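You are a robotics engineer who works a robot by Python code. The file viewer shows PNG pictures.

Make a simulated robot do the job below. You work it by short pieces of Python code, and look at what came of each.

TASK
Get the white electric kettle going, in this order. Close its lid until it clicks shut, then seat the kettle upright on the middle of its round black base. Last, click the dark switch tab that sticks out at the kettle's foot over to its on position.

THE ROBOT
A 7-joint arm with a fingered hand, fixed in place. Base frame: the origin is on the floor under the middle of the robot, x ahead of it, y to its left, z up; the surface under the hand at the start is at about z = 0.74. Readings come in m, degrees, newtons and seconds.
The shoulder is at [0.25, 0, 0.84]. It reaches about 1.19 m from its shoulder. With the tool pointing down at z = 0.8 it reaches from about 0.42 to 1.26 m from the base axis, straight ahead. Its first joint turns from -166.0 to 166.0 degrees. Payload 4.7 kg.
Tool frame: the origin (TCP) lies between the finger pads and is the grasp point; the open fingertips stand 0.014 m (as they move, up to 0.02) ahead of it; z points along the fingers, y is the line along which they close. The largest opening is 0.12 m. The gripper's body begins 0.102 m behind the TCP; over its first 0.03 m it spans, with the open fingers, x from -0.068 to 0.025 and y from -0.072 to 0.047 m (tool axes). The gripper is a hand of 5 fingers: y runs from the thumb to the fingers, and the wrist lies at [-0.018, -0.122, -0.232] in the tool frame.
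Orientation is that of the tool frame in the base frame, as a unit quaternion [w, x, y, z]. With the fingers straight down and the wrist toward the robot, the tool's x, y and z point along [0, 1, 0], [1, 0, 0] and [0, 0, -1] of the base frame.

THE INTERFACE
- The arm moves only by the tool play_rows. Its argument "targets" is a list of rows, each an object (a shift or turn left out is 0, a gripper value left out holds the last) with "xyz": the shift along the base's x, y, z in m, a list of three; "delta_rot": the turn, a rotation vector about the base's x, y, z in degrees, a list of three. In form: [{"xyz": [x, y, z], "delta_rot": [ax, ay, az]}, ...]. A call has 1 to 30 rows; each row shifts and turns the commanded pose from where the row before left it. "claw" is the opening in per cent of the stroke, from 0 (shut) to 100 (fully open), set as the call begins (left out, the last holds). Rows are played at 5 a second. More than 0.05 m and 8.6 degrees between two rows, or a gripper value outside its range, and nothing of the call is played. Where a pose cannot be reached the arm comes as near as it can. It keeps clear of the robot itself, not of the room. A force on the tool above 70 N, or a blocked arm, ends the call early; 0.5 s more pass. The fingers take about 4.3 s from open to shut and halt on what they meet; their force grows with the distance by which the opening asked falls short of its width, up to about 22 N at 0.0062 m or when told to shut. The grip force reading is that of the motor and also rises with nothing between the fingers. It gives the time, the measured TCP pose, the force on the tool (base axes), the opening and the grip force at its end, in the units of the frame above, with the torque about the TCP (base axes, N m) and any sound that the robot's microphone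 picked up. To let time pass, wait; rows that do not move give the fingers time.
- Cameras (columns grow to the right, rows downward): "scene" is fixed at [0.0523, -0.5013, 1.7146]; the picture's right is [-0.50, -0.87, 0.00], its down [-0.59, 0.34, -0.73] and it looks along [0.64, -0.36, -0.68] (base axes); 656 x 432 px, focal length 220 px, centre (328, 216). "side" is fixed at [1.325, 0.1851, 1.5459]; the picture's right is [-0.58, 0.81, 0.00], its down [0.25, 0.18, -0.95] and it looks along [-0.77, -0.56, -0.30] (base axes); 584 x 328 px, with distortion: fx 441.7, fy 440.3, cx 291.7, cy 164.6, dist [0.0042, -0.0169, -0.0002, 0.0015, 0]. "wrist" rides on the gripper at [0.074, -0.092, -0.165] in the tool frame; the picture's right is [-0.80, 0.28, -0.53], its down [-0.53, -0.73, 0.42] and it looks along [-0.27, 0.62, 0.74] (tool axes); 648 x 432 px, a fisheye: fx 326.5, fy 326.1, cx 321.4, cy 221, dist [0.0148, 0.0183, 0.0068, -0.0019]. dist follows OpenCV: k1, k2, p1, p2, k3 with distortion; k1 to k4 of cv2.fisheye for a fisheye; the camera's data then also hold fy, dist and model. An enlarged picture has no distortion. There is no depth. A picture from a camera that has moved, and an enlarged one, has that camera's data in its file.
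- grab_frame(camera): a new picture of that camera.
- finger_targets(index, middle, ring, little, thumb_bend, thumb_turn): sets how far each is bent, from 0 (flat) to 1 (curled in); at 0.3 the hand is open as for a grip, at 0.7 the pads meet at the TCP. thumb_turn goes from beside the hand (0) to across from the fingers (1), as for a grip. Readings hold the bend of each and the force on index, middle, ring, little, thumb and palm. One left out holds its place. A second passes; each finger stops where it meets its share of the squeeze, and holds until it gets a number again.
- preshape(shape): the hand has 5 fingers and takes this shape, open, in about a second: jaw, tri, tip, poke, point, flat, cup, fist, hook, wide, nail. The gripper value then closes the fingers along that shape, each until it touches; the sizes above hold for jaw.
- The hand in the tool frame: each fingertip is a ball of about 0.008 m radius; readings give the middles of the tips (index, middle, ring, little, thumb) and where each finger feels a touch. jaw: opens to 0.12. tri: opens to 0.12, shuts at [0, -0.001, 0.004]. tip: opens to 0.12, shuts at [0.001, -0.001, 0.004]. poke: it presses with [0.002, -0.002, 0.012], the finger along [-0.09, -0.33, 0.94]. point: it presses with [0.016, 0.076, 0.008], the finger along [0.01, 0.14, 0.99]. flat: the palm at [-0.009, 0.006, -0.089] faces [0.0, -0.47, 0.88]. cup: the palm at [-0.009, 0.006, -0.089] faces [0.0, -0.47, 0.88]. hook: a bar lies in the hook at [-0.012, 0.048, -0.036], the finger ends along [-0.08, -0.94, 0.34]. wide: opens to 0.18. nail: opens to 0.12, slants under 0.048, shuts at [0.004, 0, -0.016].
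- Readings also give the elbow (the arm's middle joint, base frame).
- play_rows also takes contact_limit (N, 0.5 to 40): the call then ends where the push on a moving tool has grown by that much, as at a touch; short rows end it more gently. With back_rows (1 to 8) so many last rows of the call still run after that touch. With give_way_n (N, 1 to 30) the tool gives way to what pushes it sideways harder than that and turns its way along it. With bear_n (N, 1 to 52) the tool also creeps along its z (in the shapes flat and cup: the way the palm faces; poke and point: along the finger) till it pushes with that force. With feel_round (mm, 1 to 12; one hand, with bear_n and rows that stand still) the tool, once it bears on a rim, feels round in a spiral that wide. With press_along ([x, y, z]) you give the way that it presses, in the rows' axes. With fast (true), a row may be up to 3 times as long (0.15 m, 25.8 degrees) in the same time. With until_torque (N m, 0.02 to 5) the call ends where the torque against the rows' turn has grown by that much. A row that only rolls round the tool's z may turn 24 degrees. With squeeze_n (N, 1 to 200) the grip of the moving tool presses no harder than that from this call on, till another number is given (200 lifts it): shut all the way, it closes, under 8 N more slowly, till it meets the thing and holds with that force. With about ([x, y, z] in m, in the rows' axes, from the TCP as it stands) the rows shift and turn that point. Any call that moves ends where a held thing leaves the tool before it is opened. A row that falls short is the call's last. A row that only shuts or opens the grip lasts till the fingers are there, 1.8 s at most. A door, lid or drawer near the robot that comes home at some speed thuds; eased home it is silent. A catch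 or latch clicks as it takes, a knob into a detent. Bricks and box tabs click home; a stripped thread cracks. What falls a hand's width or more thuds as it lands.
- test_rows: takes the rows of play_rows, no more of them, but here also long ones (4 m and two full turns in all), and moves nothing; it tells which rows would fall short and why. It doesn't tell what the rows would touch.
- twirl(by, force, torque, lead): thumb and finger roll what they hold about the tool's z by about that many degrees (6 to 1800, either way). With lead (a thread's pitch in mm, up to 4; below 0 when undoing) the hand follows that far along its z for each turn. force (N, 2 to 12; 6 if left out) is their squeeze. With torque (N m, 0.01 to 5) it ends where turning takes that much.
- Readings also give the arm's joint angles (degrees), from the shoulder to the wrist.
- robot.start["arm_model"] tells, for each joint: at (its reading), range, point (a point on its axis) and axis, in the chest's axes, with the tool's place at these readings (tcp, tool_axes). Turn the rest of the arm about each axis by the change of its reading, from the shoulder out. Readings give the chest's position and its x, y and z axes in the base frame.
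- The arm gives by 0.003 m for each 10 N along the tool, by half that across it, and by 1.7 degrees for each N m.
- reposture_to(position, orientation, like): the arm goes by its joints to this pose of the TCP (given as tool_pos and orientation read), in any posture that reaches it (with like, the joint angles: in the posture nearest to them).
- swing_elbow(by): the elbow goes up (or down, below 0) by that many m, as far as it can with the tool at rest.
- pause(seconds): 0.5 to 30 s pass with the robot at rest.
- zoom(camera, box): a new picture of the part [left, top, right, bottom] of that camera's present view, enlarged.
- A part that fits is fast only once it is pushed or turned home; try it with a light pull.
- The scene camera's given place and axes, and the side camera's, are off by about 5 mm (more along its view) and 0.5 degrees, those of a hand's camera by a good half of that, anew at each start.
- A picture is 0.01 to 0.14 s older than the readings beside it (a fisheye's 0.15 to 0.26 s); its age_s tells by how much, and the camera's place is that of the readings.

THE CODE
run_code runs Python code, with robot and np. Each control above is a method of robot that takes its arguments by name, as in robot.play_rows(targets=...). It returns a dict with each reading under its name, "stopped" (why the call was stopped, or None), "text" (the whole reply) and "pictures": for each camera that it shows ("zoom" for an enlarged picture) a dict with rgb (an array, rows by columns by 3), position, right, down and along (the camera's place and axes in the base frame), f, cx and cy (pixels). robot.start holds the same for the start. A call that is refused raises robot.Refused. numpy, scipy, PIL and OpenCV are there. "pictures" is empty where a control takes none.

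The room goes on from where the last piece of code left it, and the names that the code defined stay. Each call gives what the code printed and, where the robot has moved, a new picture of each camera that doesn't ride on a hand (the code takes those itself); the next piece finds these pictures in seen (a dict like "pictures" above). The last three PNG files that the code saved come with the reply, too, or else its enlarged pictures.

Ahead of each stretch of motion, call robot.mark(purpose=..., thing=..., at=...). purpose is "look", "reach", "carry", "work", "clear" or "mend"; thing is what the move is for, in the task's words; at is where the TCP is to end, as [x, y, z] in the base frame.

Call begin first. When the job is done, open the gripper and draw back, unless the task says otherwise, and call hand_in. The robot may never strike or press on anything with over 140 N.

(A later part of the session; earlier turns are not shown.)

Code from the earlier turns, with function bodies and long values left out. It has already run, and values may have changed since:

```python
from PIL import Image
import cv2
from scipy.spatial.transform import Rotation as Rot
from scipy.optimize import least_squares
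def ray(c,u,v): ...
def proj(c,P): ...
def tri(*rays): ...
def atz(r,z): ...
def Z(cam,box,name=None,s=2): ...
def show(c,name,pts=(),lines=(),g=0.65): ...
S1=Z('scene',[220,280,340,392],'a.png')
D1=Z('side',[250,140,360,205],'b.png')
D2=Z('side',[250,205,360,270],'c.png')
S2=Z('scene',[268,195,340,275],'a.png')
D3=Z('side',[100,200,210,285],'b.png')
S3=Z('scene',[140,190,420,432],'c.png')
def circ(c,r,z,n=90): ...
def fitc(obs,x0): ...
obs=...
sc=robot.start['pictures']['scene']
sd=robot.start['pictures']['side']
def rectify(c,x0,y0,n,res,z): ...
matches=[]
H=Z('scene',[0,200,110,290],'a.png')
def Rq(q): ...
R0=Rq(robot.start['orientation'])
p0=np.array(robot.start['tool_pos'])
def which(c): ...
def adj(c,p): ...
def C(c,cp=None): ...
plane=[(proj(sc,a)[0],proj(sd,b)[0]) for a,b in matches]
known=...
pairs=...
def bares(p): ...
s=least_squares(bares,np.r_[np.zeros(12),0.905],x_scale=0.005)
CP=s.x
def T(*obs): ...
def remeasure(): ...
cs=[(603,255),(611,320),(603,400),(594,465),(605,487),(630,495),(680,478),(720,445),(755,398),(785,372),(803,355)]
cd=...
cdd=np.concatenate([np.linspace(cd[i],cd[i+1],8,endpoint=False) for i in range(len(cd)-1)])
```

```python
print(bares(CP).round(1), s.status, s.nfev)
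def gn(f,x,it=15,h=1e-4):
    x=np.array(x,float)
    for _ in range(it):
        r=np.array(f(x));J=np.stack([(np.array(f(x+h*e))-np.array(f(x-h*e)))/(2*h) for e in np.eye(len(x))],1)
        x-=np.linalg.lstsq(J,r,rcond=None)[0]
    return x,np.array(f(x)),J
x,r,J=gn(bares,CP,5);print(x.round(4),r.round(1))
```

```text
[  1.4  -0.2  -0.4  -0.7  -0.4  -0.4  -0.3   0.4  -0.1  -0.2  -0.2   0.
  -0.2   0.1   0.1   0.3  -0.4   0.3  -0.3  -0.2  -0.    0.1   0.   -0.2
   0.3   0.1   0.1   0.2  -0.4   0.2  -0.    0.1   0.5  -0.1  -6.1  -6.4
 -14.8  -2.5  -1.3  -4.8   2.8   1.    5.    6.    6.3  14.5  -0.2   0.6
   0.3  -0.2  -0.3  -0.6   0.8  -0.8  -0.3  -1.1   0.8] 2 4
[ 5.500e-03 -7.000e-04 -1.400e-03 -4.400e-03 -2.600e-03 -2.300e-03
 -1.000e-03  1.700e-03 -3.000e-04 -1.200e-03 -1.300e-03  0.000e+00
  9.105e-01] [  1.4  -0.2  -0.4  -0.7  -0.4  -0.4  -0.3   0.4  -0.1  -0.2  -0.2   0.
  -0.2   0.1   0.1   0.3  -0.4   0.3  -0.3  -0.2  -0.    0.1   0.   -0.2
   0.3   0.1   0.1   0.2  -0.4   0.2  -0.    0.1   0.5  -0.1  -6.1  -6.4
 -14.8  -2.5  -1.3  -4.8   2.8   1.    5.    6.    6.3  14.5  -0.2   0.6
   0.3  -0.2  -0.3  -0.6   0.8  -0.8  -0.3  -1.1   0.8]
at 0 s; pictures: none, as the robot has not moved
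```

```python
known=[(H,uv,p0+R0.apply(t),0.003) for uv,t in zip([(644,441),(718,419),(776,392),(795,336),(567,712)],robot.start['fingertips'])]
CP,r,J=gn(bares,CP,5);print(CP.round(4),r.round(1))
remeasure()
def frame(y_az,tilt=0,roll=0):
    # z down, y at azimuth; tilt: about tool x
    a=np.radians(y_az); y=np.array([np.cos(a),np.sin(a),0]); z=np.array([0,0,-1.]); x=np.cross(y,z)
    return Rot.from_matrix(np.stack([x,y,z],1))*Rot.from_euler('xy',[tilt,roll],degrees=True)
def shake(z_az):
    a=np.radians(z_az); z=np.array([np.cos(a),np.sin(a),0]); x=np.array([0,0,1.]); y=np.cross(z,x)
    return Rot.from_matrix(np.stack([x,y,z],1))
def longrows(poses,p,R):
    rows=[]
    for q,S in poses:
        rows.append({'xyz':list(map(float,np.array(q)-p)),'delta_rot':list(map(float,np.degrees((S*R.inv()).as_rotvec())))});p,R=np.array(q),S
    return rows
poses=[((0.6,-0.22,1.22),frame(-30)),((0.28,-0.42,1.22),frame(-70)),((0.28,-0.5,1.2),frame(-70)),((0.39,-0.485,1.12),frame(-70)),((0.2,-0.52,1.16),shake(0)),((0.2,-0.52,1.04),shake(0)),((0.28,-0.47,1.04),shake(8)),((0.57,-0.70,1.07),shake(8))]
print(robot.test_rows(targets=longrows(poses,p0,R0))['text'])
```

```text
[ 1.700e-03 -1.100e-03  3.000e-04 -4.500e-03 -2.900e-03 -4.100e-03
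 -5.000e-04  1.000e-03  8.000e-04 -1.500e-03 -1.400e-03 -1.400e-03
  9.103e-01] [ 0.4 -0.3  0.1 -0.7 -0.5 -0.7 -0.1  0.2  0.2 -0.2 -0.2 -0.2 -0.2  0.
  0.1  0.3 -0.4  0.2 -0.3 -0.2  0.   0.1 -0.  -0.2  0.3 -0.   0.2  0.1
 -0.4  0.2 -0.1  0.1  0.4  0.   0.   0.   0.   0.1 -0.3 -0.1  0.1 -0.1
  0.  -0.1  0.  -0.1 -0.2  0.6  0.3 -0.2 -0.3 -0.5  0.8 -0.8 -0.4 -1.2
  0.7]
spout (array([ 0.4387, -0.4825,  1.1046]), [0.0021, 0.0021])
lid L (array([ 0.312 , -0.4574,  1.2127]), [0.0029, 0.0029]) R (array([ 0.3227, -0.5323,  1.2124]), [0.0007, 0.0007])
hinge (array([ 0.2963, -0.4846,  1.1087]), [0.0008, 0.0008]) (array([ 0.3001, -0.5122,  1.1084]), [0.0008, 0.0008])
tab (array([ 0.2939, -0.3836,  0.9339]), [0.0002, 0.0002]) (array([ 0.2762, -0.397 ,  0.9345]), [0.0003, 0.0003]) (array([ 0.3106, -0.405 ,  0.9342]), [0.0002, 0.0002]) (array([ 0.292 , -0.4186,  0.9344]), [0.0005, 0.0005])
base inner (array([ 0.6492, -0.7206,  0.9262,  0.0787]), array([ 0.0001,  0.0004, -0.0004, -0.0005, -0.0012, -0.0011, -0.0003,
       -0.0012,  0.0007,  0.0012,  0.0009,  0.001 ,  0.0009,  0.0002,
        0.0005, -0.0001, -0.0011]))
base outer (array([ 0.6492, -0.7209,  0.9321,  0.0895]), array([-0.0002,  0.0006,  0.0005,  0.0011, -0.0005, -0.0003, -0.0007,
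       -0.0001,  0.0007,  0.0007,  0.0005, -0.0005, -0.001 ,  0.0003,
       -0.0008, -0.0005,  0.0006, -0.0001,  0.0007, -0.001 ,  0.    ]))
kettle rim (array([ 0.3597, -0.49  ,  1.1047,  0.0598]), array([-0.0001, -0.0008,  0.0015, -0.0001,  0.0003, -0.0002, -0.0015,
       -0.0003,  0.0005,  0.0006, -0.    ,  0.0002,  0.    ,  0.    ]))
kettle white bottom (array([ 0.361 , -0.4901,  0.9274,  0.0791]), array([ 0.0003,  0.0006,  0.0003, -0.0004, -0.0001, -0.0003, -0.0003,
       -0.0005,  0.0007,  0.0006, -0.0002, -0.0008, -0.    , -0.    ]))
every row is in reach
fingertips at the last pose, as now bent (base frame): [[0.583, -0.767, 1.078], [0.584, -0.767, 1.058], [0.579, -0.769, 1.038], [0.557, -0.77, 1.02], [0.563, -0.632, 1.071]]
at 0 s; pictures: scene, side
```

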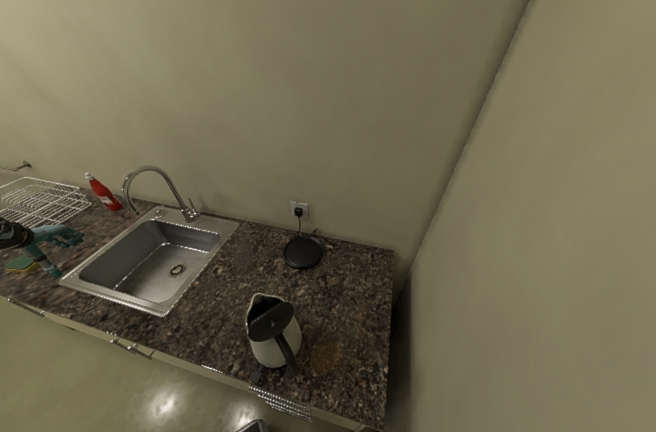

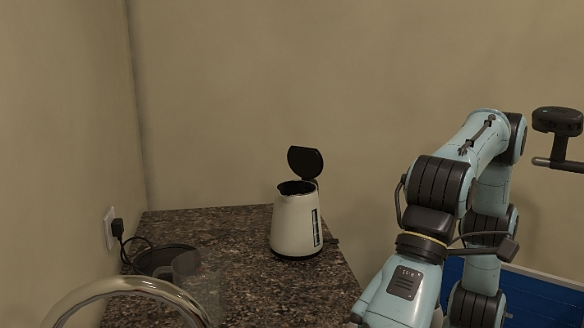

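```python
from scipy.spatial.transform import Slerp, RotationSpline
from scipy.interpolate import CubicSpline, PchipInterpolator
KC=np.array([0.3605,-0.490]); BC=np.array([0.649,-0.7207]); yaw=np.radians(7.7)
dk=np.array([np.cos(yaw),np.sin(yaw),0]); lk=np.array([-np.sin(yaw),np.cos(yaw),0]); up=np.array([0,0,1.])
HG=np.array([0.2982,-0.4984,1.1085])
st={'p':p0.copy(),'R':R0}
def rep(r,keys=('stopped','t','tool_pos','wrist_force','wrist_torque','finger forces','joint angles','elbow')):
    st['last']=r
    print(r['text'])
def sync(r=None):
    r=r or st['last']; st['p']=np.array(r['tool_pos']); st['R']=Rq(r['orientation'])
def plan(poses,step=0.035,ang=6.5,off=np.zeros(3),ease=True):
    # poses: (place of the tool point `off`, rotation); a smooth path through them
    P=[st['p']+st['R'].apply(off)]+[np.array(p,float) for p,_ in poses]; Rs=[st['R']]+[R for _,R in poses]
    L=[max(np.linalg.norm(P[i+1]-P[i])/step,np.degrees((Rs[i+1]*Rs[i].inv()).magnitude())/ang,1e-3) for i in range(len(poses))]
    t=np.r_[0,np.cumsum(L)]
    cs=PchipInterpolator(t,np.array(P)); sl=Slerp(t,Rot.concatenate(Rs))
    n=int(np.ceil(t[-1]))+(2 if ease else 0)
    w=np.ones(n)
    if ease and n>=4: w[0]=w[-1]=0.3;w[1]=w[-2]=0.7
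    ts=np.clip(np.r_[0,np.cumsum(w)]/w.sum()*t[-1],0,t[-1])
    return [(cs(x)-sl(x).apply(off),sl(x)) for x in ts[1:]]
def play(path,extra=0,quiet=False,**kw):
    for i in range(0,len(path),30):
        seg=path[i:i+30]; rows=longrows(seg,st['p'],st['R'])
        if i+30>=len(path): rows+=[{'xyz':[0,0,0]}]*min(extra,30-len(rows))
        r=robot.play_rows(targets=rows,**kw); st['last']=r
        if r['stopped']: sync(r);break
        st['p'],st['R']=np.array(seg[-1][0]),seg[-1][1]
    if not quiet: rep(r)
    return r
def W(name='w.png',s=2):
    c=dict(robot.grab_frame(camera='wrist')['pictures']['wrist'])
    h,w=c['rgb'].shape[:2]
    c['rgb']=np.array(Image.fromarray(c['rgb']).resize((w*s,h*s),Image.LANCZOS))
    for k in('f','fy','cx','cy'): c[k]=c[k]*s
    if name: show(c,name)
    return c
TIP=np.array([0.016,0.075,0.0])
RL=frame(-72)
pre=np.array([0.262,-0.44,1.225])
robot.mark(purpose='reach',thing="the kettle's lid",at=list(map(float,pre-RL.apply(TIP))))
r=robot.preshape(shape='point'); rep(r)
TIP=np.array(r['fingertips'][0])
path=plan([((0.62,-0.2,1.21),frame(-30)),((0.34,-0.36,1.24),frame(-62)),(pre,RL)],step=0.04,off=TIP)
print(len(path),max(np.linalg.norm(x['xyz']) for x in longrows(path,st['p'],st['R'])))
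print(robot.test_rows(targets=longrows(path,st['p'],st['R']))['text'])
H3=Z('scene',[0,200,110,290],'a.png')
Z('side',[480,90,584,200],'b.png')
w0=W()
```

```text
t: 1.6
tool_pos: [0.8891, 0.041, 1.1079]
orientation: [-0.001, 0.707, 0.707, 0.0]
wrist_force: [-0.5, -0.1, 0.5]
wrist_torque: [-0.05, -0.04, -0.01]
grip_width: 0.0
finger_force: 0.1
shape: point
bend: [0.25, 0.96, 0.98, 0.97, 0.98, 0.61]
finger forces: [0.0, 0.0, 0.1, 0.1, 0.0, 0.0]
fingertips: [[0.0178, 0.0787, -0.0017], [-0.0121, -0.0101, -0.0614], [-0.0304, -0.0121, -0.0708], [-0.0457, -0.0132, -0.0737], [0.0209, 0.04, -0.0317]]
joint angles: [-2.5, -0.3, 10.3, 82.4, -2.0, 50.6, 3.3]
elbow: [0.3325, 0.0029, 1.316]
chest position: [0.2499, 0.0, 0.8394]
chest axes: [[1.0, 0.0, -0.0001], [0.0, 1.0, 0.0], [0.0001, 0.0, 1.0]]
25 0.03714424222707427
every row is in reach
fingertips at the last pose, as now bent (base frame): [[0.261, -0.441, 1.226], [0.206, -0.365, 1.286], [0.188, -0.369, 1.295], [0.174, -0.373, 1.298], [0.254, -0.402, 1.256]]
at 2 s; pictures: scene, side, a.png, b.png, w.png
```

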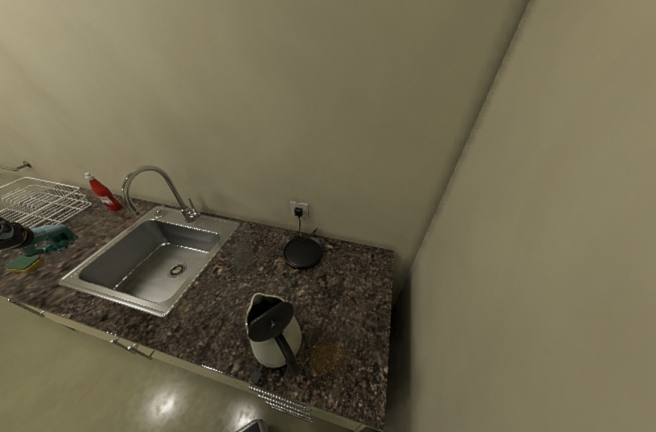

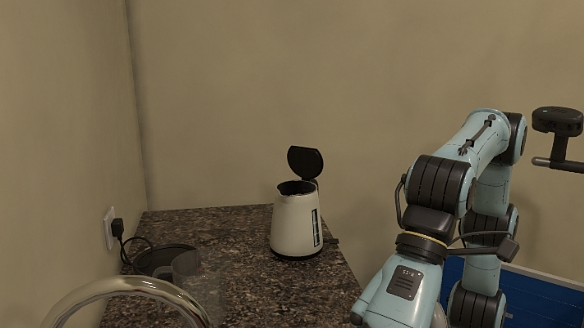

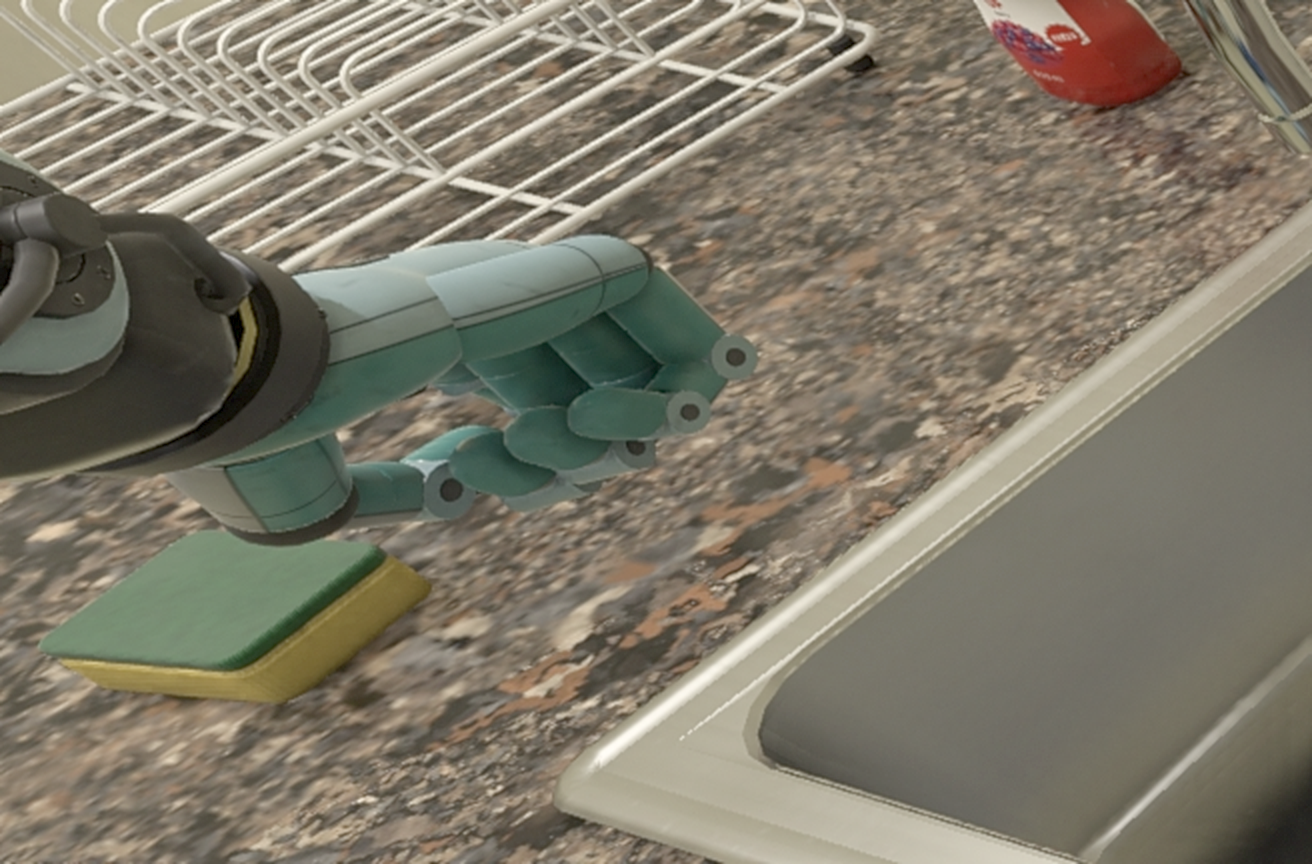

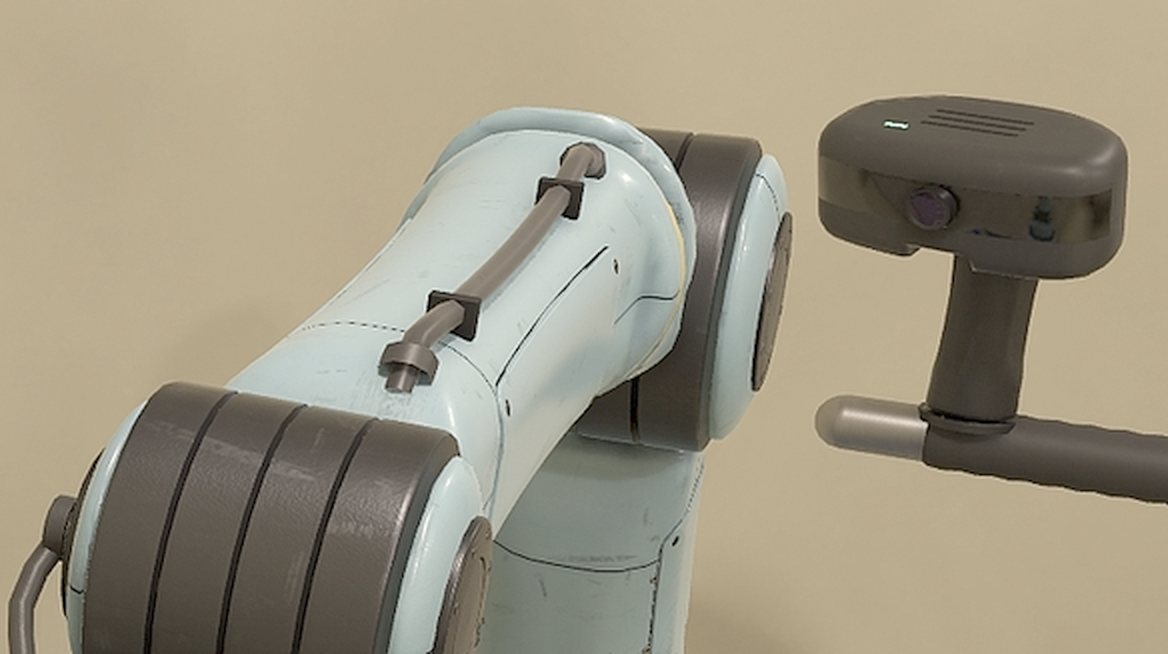

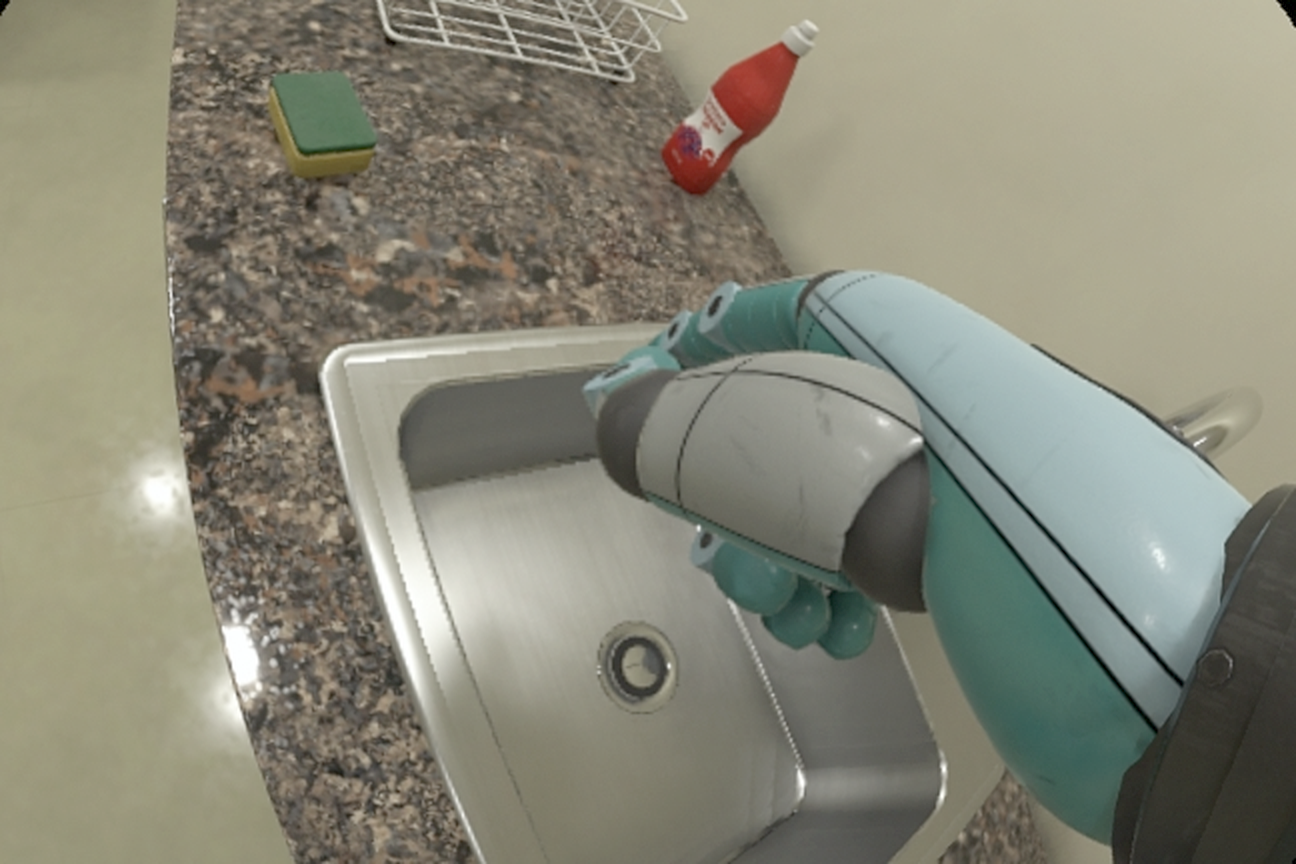

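```python
RL=frame(-72,tilt=10)
def lidpt(th,r,h,lat):
    t=np.radians(th); return HG+r*(np.cos(t)*dk+np.sin(t)*up)+h*(-np.sin(t)*dk+np.cos(t)*up)+lat*lk
pre=lidpt(79,0.092,0.042,0.035);print(pre)
robot.mark(purpose='reach',thing="the kettle's lid",at=list(map(float,pre-RL.apply(TIP))))
path=plan([((0.64,-0.23,1.2),frame(-30,4)),((0.36,-0.39,1.24),frame(-64,9)),((0.28,-0.425,1.225),frame(-70,10)),(pre,RL)],step=0.04,off=TIP)
print(len(path))
r=play(path)
w1=W()
```

```text
[ 0.27005003 -0.46688757  1.20682368]
25
t: 7.0
tool_pos: [0.2282, -0.3999, 1.218]
orientation: [-0.086, 0.984, 0.155, -0.015]
wrist_force: [0.5, -0.3, -0.2]
wrist_torque: [0.0, 0.04, 0.01]
grip_width: 0.1142
finger_force: 0.1
shape: point
bend: [0.28, 1.0, 1.0, 1.0, 0.99, 0.87]
finger forces: [0.1, 0.1, 0.0, 0.0, 0.0, 0.0]
fingertips: [[0.0173, 0.075, -0.0001], [-0.012, -0.0071, -0.0679], [-0.03, -0.0113, -0.0757], [-0.0445, -0.0109, -0.0804], [0.0209, 0.0369, -0.0323]]
joint angles: [100.6, -16.3, 5.1, 87.0, 12.5, 80.3, -28.0]
elbow: [0.2621, 0.0731, 1.3181]
joints allow a turn about the tool's z of: [100.0, -70.0]
chest position: [0.2499, 0.0, 0.8394]
chest axes: [[1.0, 0.0, -0.0001], [0.0, 1.0, 0.0001], [0.0001, -0.0001, 1.0]]
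at 7 s; pictures: scene, side, w.png
```

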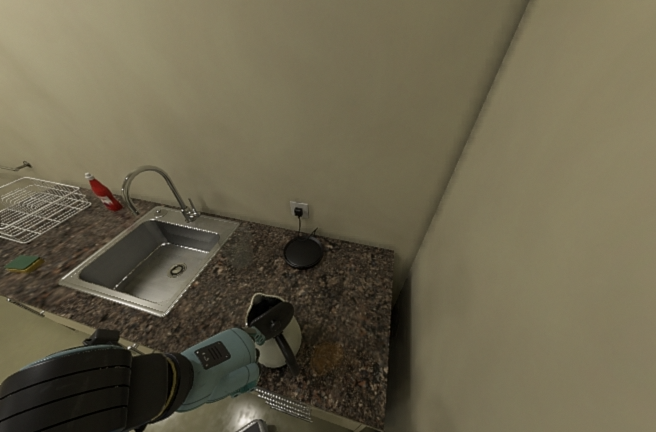

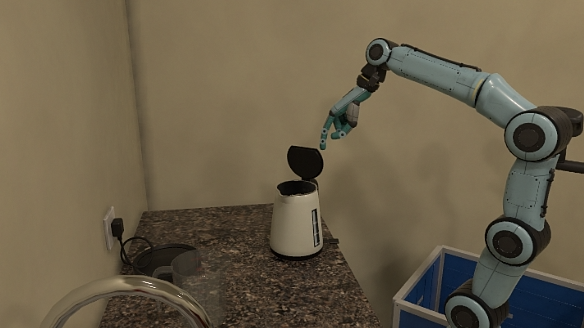

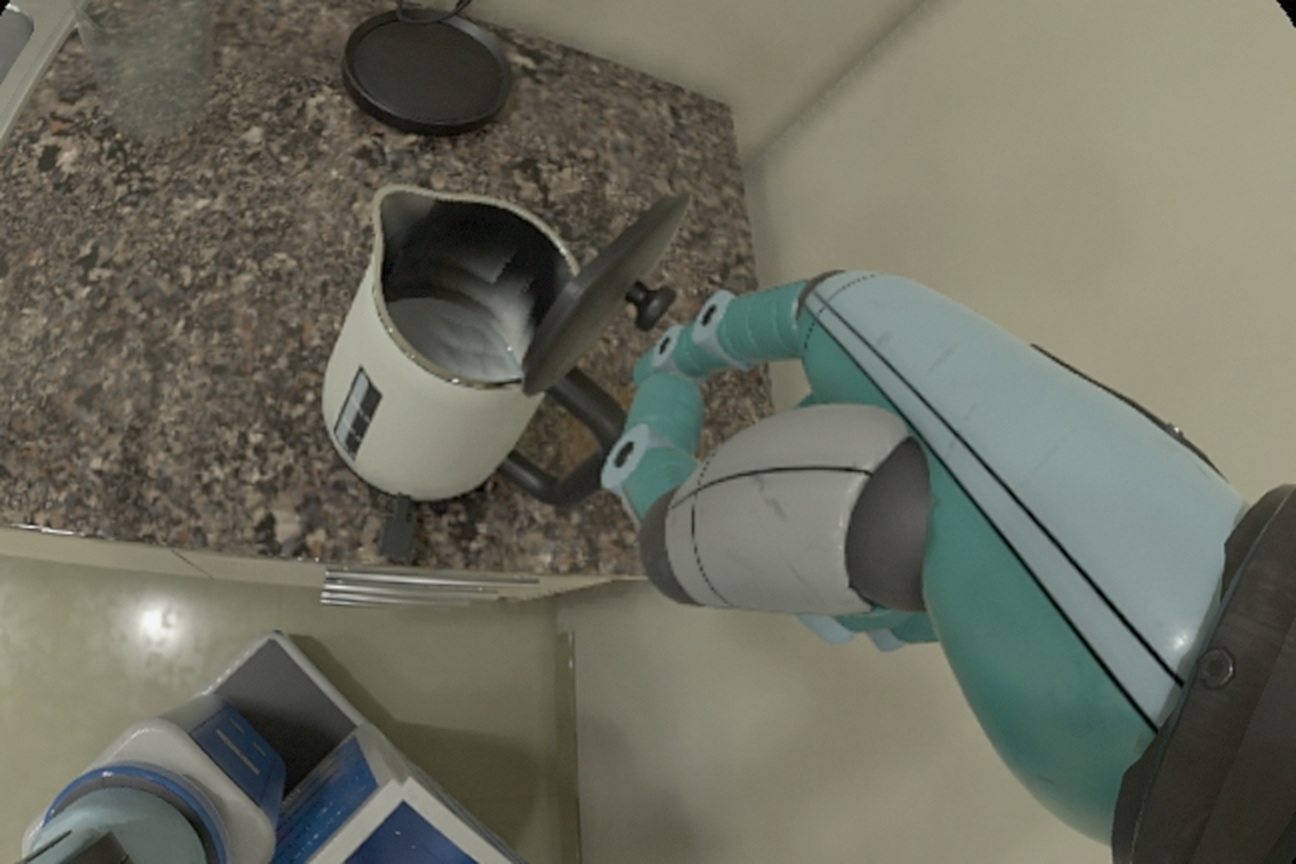

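```python
TIP=np.array(st['last']['fingertips'][0])
def tipw(i=0):
    r=st['last']; return np.array(r['tool_pos'])+Rq(r['orientation']).apply(r['fingertips'][i])
WZ=Z('wrist',[150,80,370,295])
show(WZ,'a.png',pts=[tipw(),HG],lines=[circ(KC,0.06,1.1047),circ(KC,0.079,0.9274)])
D4=Z('side',[270,110,380,200]);show(C(D4),'b.png',pts=[tipw(i) for i in range(5)])
WZ2=Z('wrist',[230,170,330,265],'c.png')
```

```text
at 7 s; pictures: a.png, b.png, c.png
```

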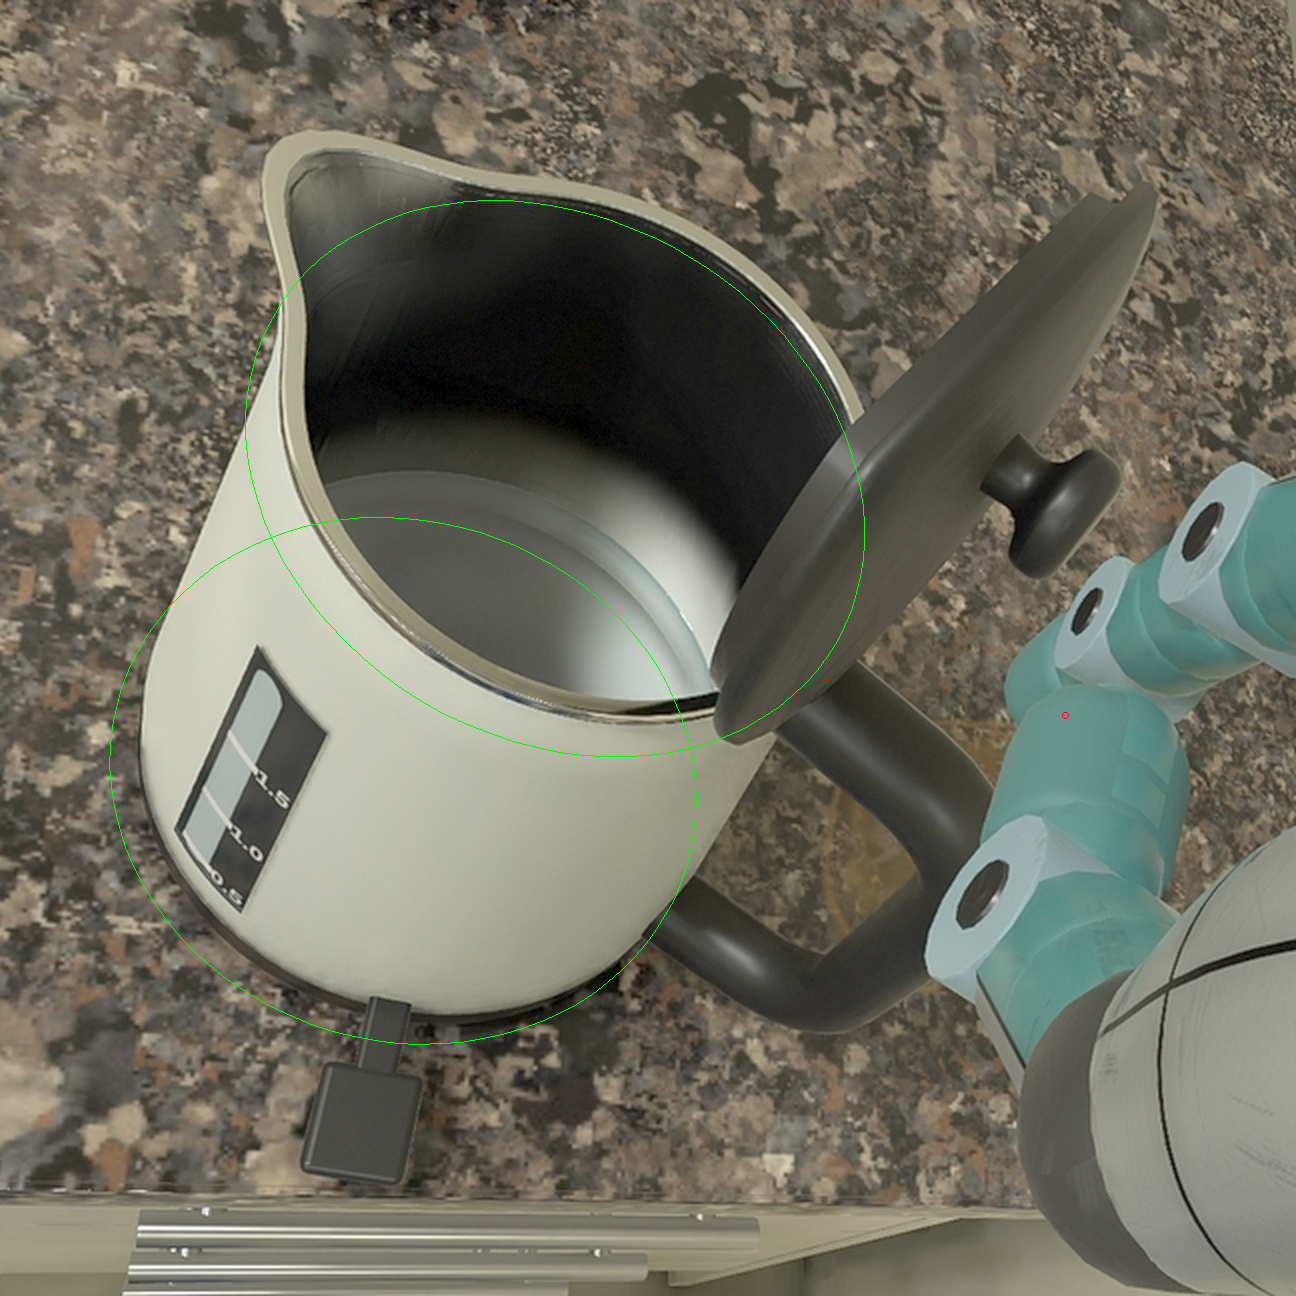

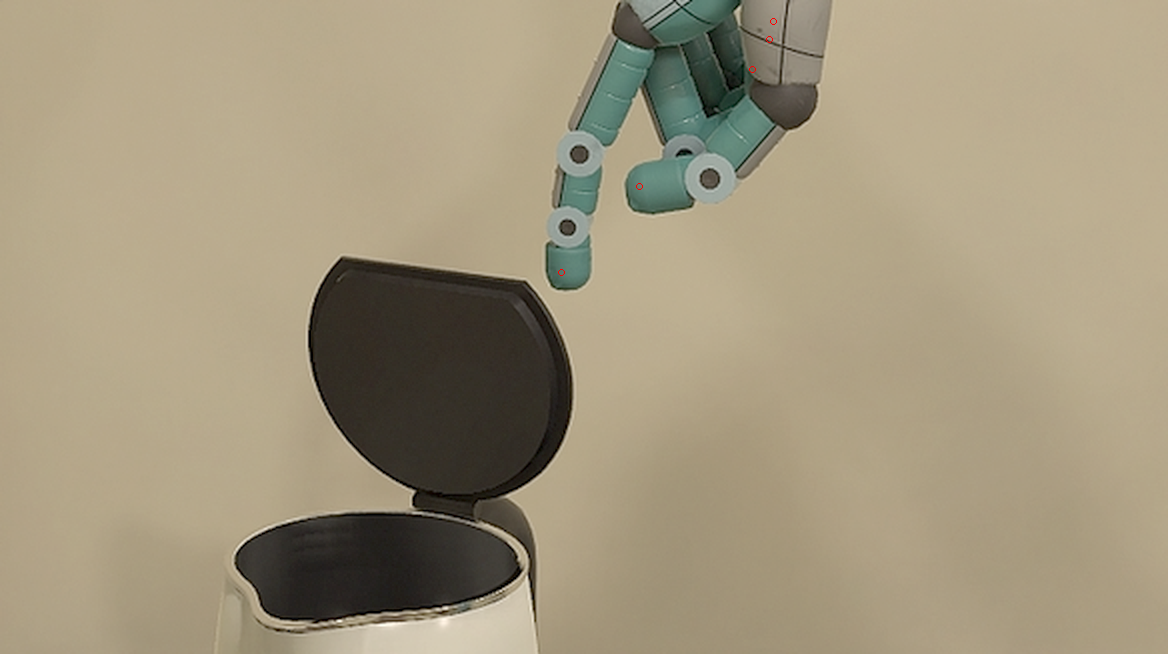

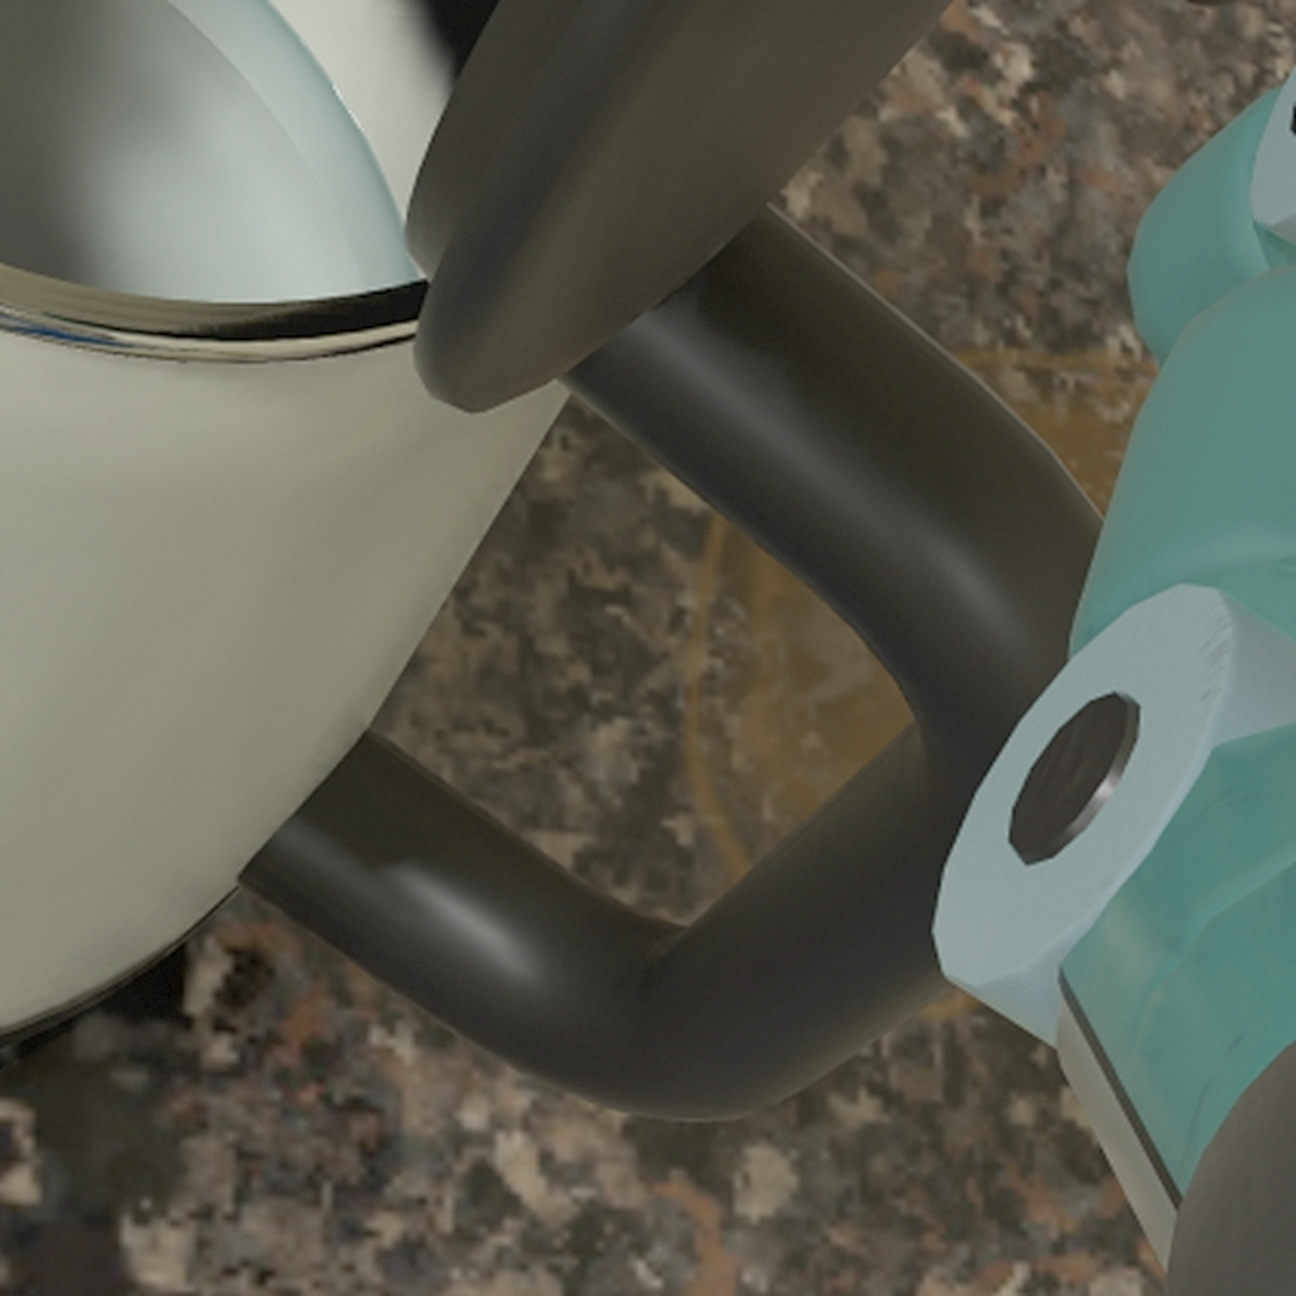

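```python
def matchplane(ca,cb,P,z=0.9103,bl=1.2):
    ra=rectify(ca,P[0]-.06,P[1]-.06,(120,120),.001,z); rb=rectify(cb,P[0]-.03,P[1]-.03,(60,60),.001,z)
    ga=cv2.GaussianBlur(cv2.cvtColor(ra,cv2.COLOR_RGB2GRAY),(0,0),bl);gb=cv2.GaussianBlur(cv2.cvtColor(rb,cv2.COLOR_RGB2GRAY),(0,0),bl)
    m=cv2.matchTemplate(ga,gb,cv2.TM_CCOEFF_NORMED); _,mx,_,loc=cv2.minMaxLoc(m)
    return mx,(np.array(loc)-30)*.001
wm=[]
for P in [(0.5,-0.6),(0.52,-0.45),(0.45,-0.35),(0.55,-0.33),(0.38,-0.35),(0.45,-0.75),(0.45,-0.95),(0.6,-0.55),(0.62,-0.42),(0.55,-0.88),(0.5,-0.25)]:
    P3=np.array([*P,0.9103]);u,v=proj(w1,P3)[0]/2
    if not(25<u<620 and 25<v<400): continue
    b=Z('wrist',[max(0,int(u-50)),max(0,int(v-50)),int(u+50),int(v+50)],s=1)
    mx,d=matchplane(b,C(S3),P);print(P,round(mx,2),d)
    if mx>0.7: wm.append((b,proj(b,P3+[*d,0])[0],proj(C(S3),P3)[0]))
def CW(c,p=None):
    p=WP if p is None else p
    # correction in the tool frame
    Rt=c.get('Rt')
    return adj(c,np.r_[Rt.apply(p[:3]),Rt.apply(p[3:6])])
Rnow=Rq(st['last']['orientation'])
for c in [w1,WZ,WZ2]+[m[0] for m in wm]: c['Rt']=Rnow
rimpx=[(560,183),(680,222),(780,295),(850,392),(282,400),(310,510),(380,610),(480,685),(600,722),(700,718)]
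botpx=[(142,740),(170,870),(250,965),(350,1008),(450,1014),(560,988),(630,945)]
known.append((D4,(568,272),tipw(),0.002))
def bares2(p):
    r=list(bares(p[:13])); w=p[13:19]
    r+=list(w[:3]/0.003)+list(w[3:]/np.radians(0.3))
    for b,uw,us in wm:
        r+=list((atz(ray(CW(b,w),*uw),p[12])-atz(ray(C(S3,p),*us),p[12]))[:2]/0.001)
    kc=p[19:21]
    s1,d1,d2,wz=C(S1,p),C(D1,p),C(D2,p),CW(WZ,w)
    obs=[(s1,u,v) for u,v in [(388,300),(390,350),(610,118),(660,137),(690,157)]]+[(d1,u,v) for u,v in [(288,475),(320,440),(400,411),(480,402),(660,428),(700,455),(709,485),(680,515),(610,540)]]+[(wz,*q) for q in rimpx]
    r+=[(np.linalg.norm(atz(ray(c,u,v),p[21])[:2]-kc)-p[22])/0.001 for c,u,v in obs]
    obs=[(s1,u,v) for u,v in [(550,668),(610,677),(680,659),(790,555),(815,495),(822,440),(480,615)]]+[(d2,u,v) for u,v in [(232,410),(262,455),(340,495),(500,517),(640,496),(720,460),(760,410)]]+[(wz,*q) for q in botpx]
    r+=[(np.linalg.norm(atz(ray(c,u,v),p[23])[:2]-kc)-p[24])/0.001 for c,u,v in obs]
    return np.array(r)
x,r,J=gn(bares2,np.r_[CP,np.zeros(6),KC,1.1047,.06,.9274,.079],4)
print(x.round(4),r.round(1))
CP=x[:13];WP=x[13:19]
remeasure()
KC=x[19:21]
def onplane(c,u,v,lat=0):
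    o,d=ray(c,u,v); K=np.r_[KC,0]+lat*lk; P=o+d*((K-o)@lk)/(d@lk); return np.round([(P-K)@dk,P[2]],4)
print('handle',[onplane(CW(WZ2),u,v) for u,v in [(670,300),(800,410),(940,530),(1020,660),(1000,800),(900,880),(780,970),(680,1020),(560,985),(430,900),(310,810)]])
print('knob base',onplane(CW(WZ),1000,463),'top',onplane(CW(WZ),1080,522))
```

```text
(0.5, -0.6) 0.03 [ 0.03 -0.03]
(0.52, -0.45) 0.41 [-0.005  0.003]
(0.45, -0.35) 0.96 [ 0.001 -0.01 ]
(0.55, -0.33) 0.9 [ 0.001 -0.01 ]
(0.38, -0.35) 0.95 [ 0.002 -0.01 ]
(0.45, -0.75) 0.99 [ 0.003 -0.01 ]
(0.45, -0.95) 0.96 [ 0.003 -0.012]
(0.6, -0.55) 0.96 [ 0.002 -0.009]
(0.62, -0.42) 0.97 [ 0.001 -0.01 ]
(0.55, -0.88) 0.94 [ 0.003 -0.011]
(0.5, -0.25) 0.96 [ 0.001 -0.011]
[ 2.5000e-03 -2.1000e-03 -8.0000e-04 -6.7000e-03 -4.3000e-03 -1.9000e-03
 -2.0000e-04  1.0000e-03  1.7000e-03 -1.0000e-03 -1.6000e-03  9.0000e-04
  9.1030e-01  8.0000e-04 -4.9000e-03 -2.1000e-03  5.9000e-03 -3.0000e-04
 -2.9000e-03  3.6230e-01 -4.9180e-01  1.1053e+00  5.9400e-02  9.2720e-01
  7.8800e-02] [ 0.6 -0.5 -0.2 -1.1 -0.7 -0.3 -0.1  0.3  0.4 -0.2 -0.3  0.2 -0.2  0.2
 -0.   0.2 -0.5  0.1 -0.3 -0.2  0.1 -0.2 -0.1 -0.2  0.3  0.1  0.1  0.2
 -0.2  0.  -0.1  0.2  0.3  0.  -0.2  0.2 -0.1 -0.1 -0.1 -0.2 -0.1  0.
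 -0.1 -0.2  0.2 -0.2 -0.5  0.8  0.  -0.1  0.1  0.1 -0.2 -0.3 -0.5  1.2
 -0.5 -0.3 -1.2  0.8  0.3 -1.6 -0.7  1.1 -0.1 -0.6 -0.5 -0.3 -0.1 -0.1
  0.1 -0.4  0.5 -0.2 -0.  -0.4  0.1  0.4 -0.3 -0.5 -0.2  0.2  0.  -0.6
 -0.3 -0.6  0.7 -0.6  0.1  0.1 -1.3 -0.1  0.6  1.   0.4  0.7  0.6  0.5
  0.4  0.  -0.2 -0.1 -0.6 -0.9 -0.6  0.1  0.2  0.1  0.   0.3  0.1 -0.2
  0.2  0.2 -0.6  0.4  1.3  0.9 -0.5 -1.3 -0.5 -0.4 -1.6  0.9  2.9  1.6
 -0.6 -1.6 -1.3]
spout (array([ 0.4402, -0.4843,  1.1047]), [0.0018, 0.0018])
lid L (array([ 0.3132, -0.4594,  1.2128]), [0.0024, 0.0024]) R (array([ 0.3242, -0.5342,  1.2124]), [0.0012, 0.0012])
hinge (array([ 0.2978, -0.4867,  1.1088]), [0.0005, 0.0005]) (array([ 0.3016, -0.5142,  1.1085]), [0.0012, 0.0012])
tab (array([ 0.2952, -0.3859,  0.9339]), [0.0002, 0.0002]) (array([ 0.2775, -0.3994,  0.9345]), [0.0003, 0.0003]) (array([ 0.312 , -0.4072,  0.9343]), [0.0002, 0.0002]) (array([ 0.2934, -0.4209,  0.9345]), [0.0005, 0.0005])
base inner (array([ 0.6517, -0.722 ,  0.9262,  0.0787]), array([-0.    ,  0.0003, -0.0003, -0.0003, -0.0011, -0.0011, -0.0003,
       -0.0012,  0.0007,  0.0012,  0.0008,  0.001 ,  0.0008,  0.0002,
        0.0005, -0.    , -0.0011]))
base outer (array([ 0.6517, -0.7223,  0.9322,  0.0896]), array([-0.0003,  0.0005,  0.0005,  0.0012, -0.0003, -0.0002, -0.0007,
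       -0.0001,  0.0007,  0.0007,  0.0005, -0.0005, -0.0011,  0.0002,
       -0.0009, -0.0006,  0.0006, -0.0001,  0.0007, -0.001 ,  0.    ]))
kettle rim (array([ 0.3614, -0.4919,  1.105 ,  0.0596]), array([-0.0001, -0.0006,  0.0011, -0.0004,  0.0001,  0.0002, -0.0012,
       -0.0001,  0.0005,  0.0005, -0.0001,  0.0001,  0.    ,  0.0001]))
kettle white bottom (array([ 0.3627, -0.4922,  0.9276,  0.0791]), array([ 0.0004,  0.0006,  0.0003, -0.0004, -0.0002, -0.0003, -0.0003,
       -0.0004,  0.0007,  0.0007, -0.0002, -0.0008, -0.    , -0.    ]))
handle [array([-0.0655,  1.0886]), array([-0.0803,  1.0898]), array([-0.0964,  1.0908]), array([-0.1105,  1.0836]), array([-0.1209,  1.0617]), array([-0.1226,  1.0353]), array([-0.1244,  1.0006]), array([-0.1235,  0.973 ]), array([-0.1122,  0.9578]), array([-0.0948,  0.9515]), array([-0.0776,  0.9482])]
knob base [-0.0593  1.1846] top [-0.0755  1.188 ]
at 7 s; pictures: 062_zoom.png, 063_zoom.png, 064_zoom.png
```

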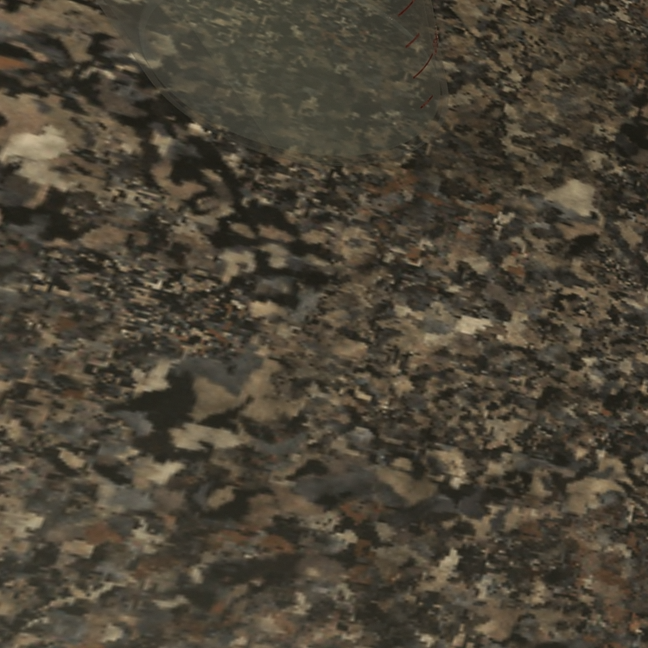

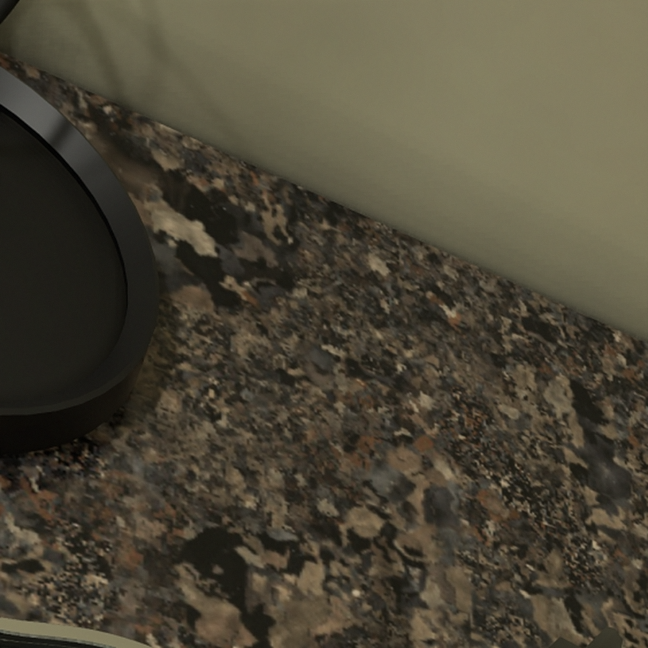

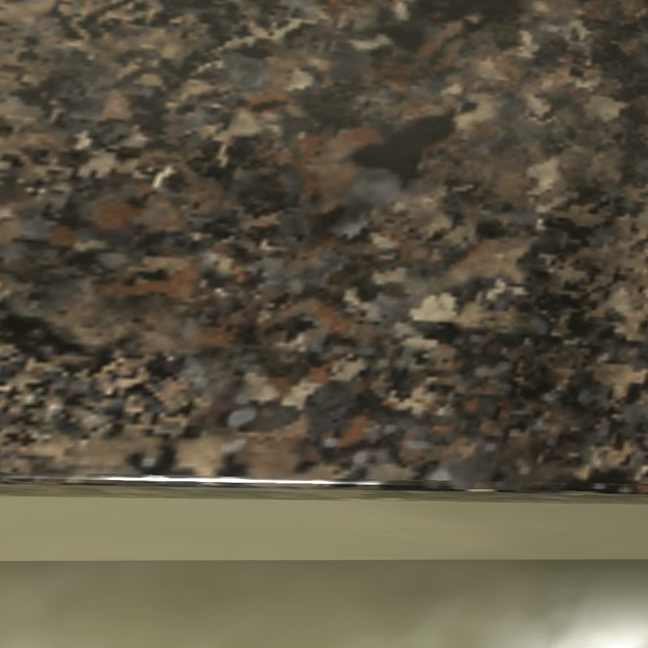

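```python
BC=np.array([0.6517,-0.722]); HG=np.array([0.2997,-0.5004,1.1087])
end=lidpt(0,0.09,0.017,0.028)
robot.mark(purpose='work',thing="the kettle's lid",at=list(map(float,end-RL.apply(TIP))))
path=plan([(lidpt(th,0.09,0.017,0.028),RL) for th in (79,68,56,44,32,20,9)],step=0.011,off=TIP)
print(len(path))
r=play(path)
w2=W()
show(C(Z('side',[250,140,360,215])),'b.png',pts=[tipw()],lines=[circ(KC,0.0594,1.1053)])
```

```text
15
t: 10.4
tool_pos: [0.3425, -0.3977, 1.1539]
orientation: [-0.085, 0.984, 0.154, -0.018]
wrist_force: [-0.5, -0.4, 0.2]
wrist_torque: [-0.03, 0.0, 0.0]
grip_width: 0.1142
finger_force: 0.1
shape: point
bend: [0.28, 1.0, 1.0, 1.0, 0.99, 0.87]
finger forces: [0.0, 0.0, 0.0, 0.0, 0.1, 0.0]
fingertips: [[0.0173, 0.075, -0.0001], [-0.012, -0.0071, -0.0679], [-0.03, -0.0113, -0.0757], [-0.0445, -0.0109, -0.0804], [0.0209, 0.0369, -0.0323]]
joint angles: [81.0, -20.9, 8.9, 95.7, 3.9, 69.4, -9.5]
elbow: [0.237, 0.0951, 1.3142]
joints allow a turn about the tool's z of: [100.0, -100.0]
chest position: [0.2499, 0.0, 0.8394]
chest axes: [[1.0, 0.0, -0.0001], [0.0, 1.0, 0.0], [0.0001, 0.0, 1.0]]
heard: click
at 10 s; pictures: scene, side, w.png, b.png
```

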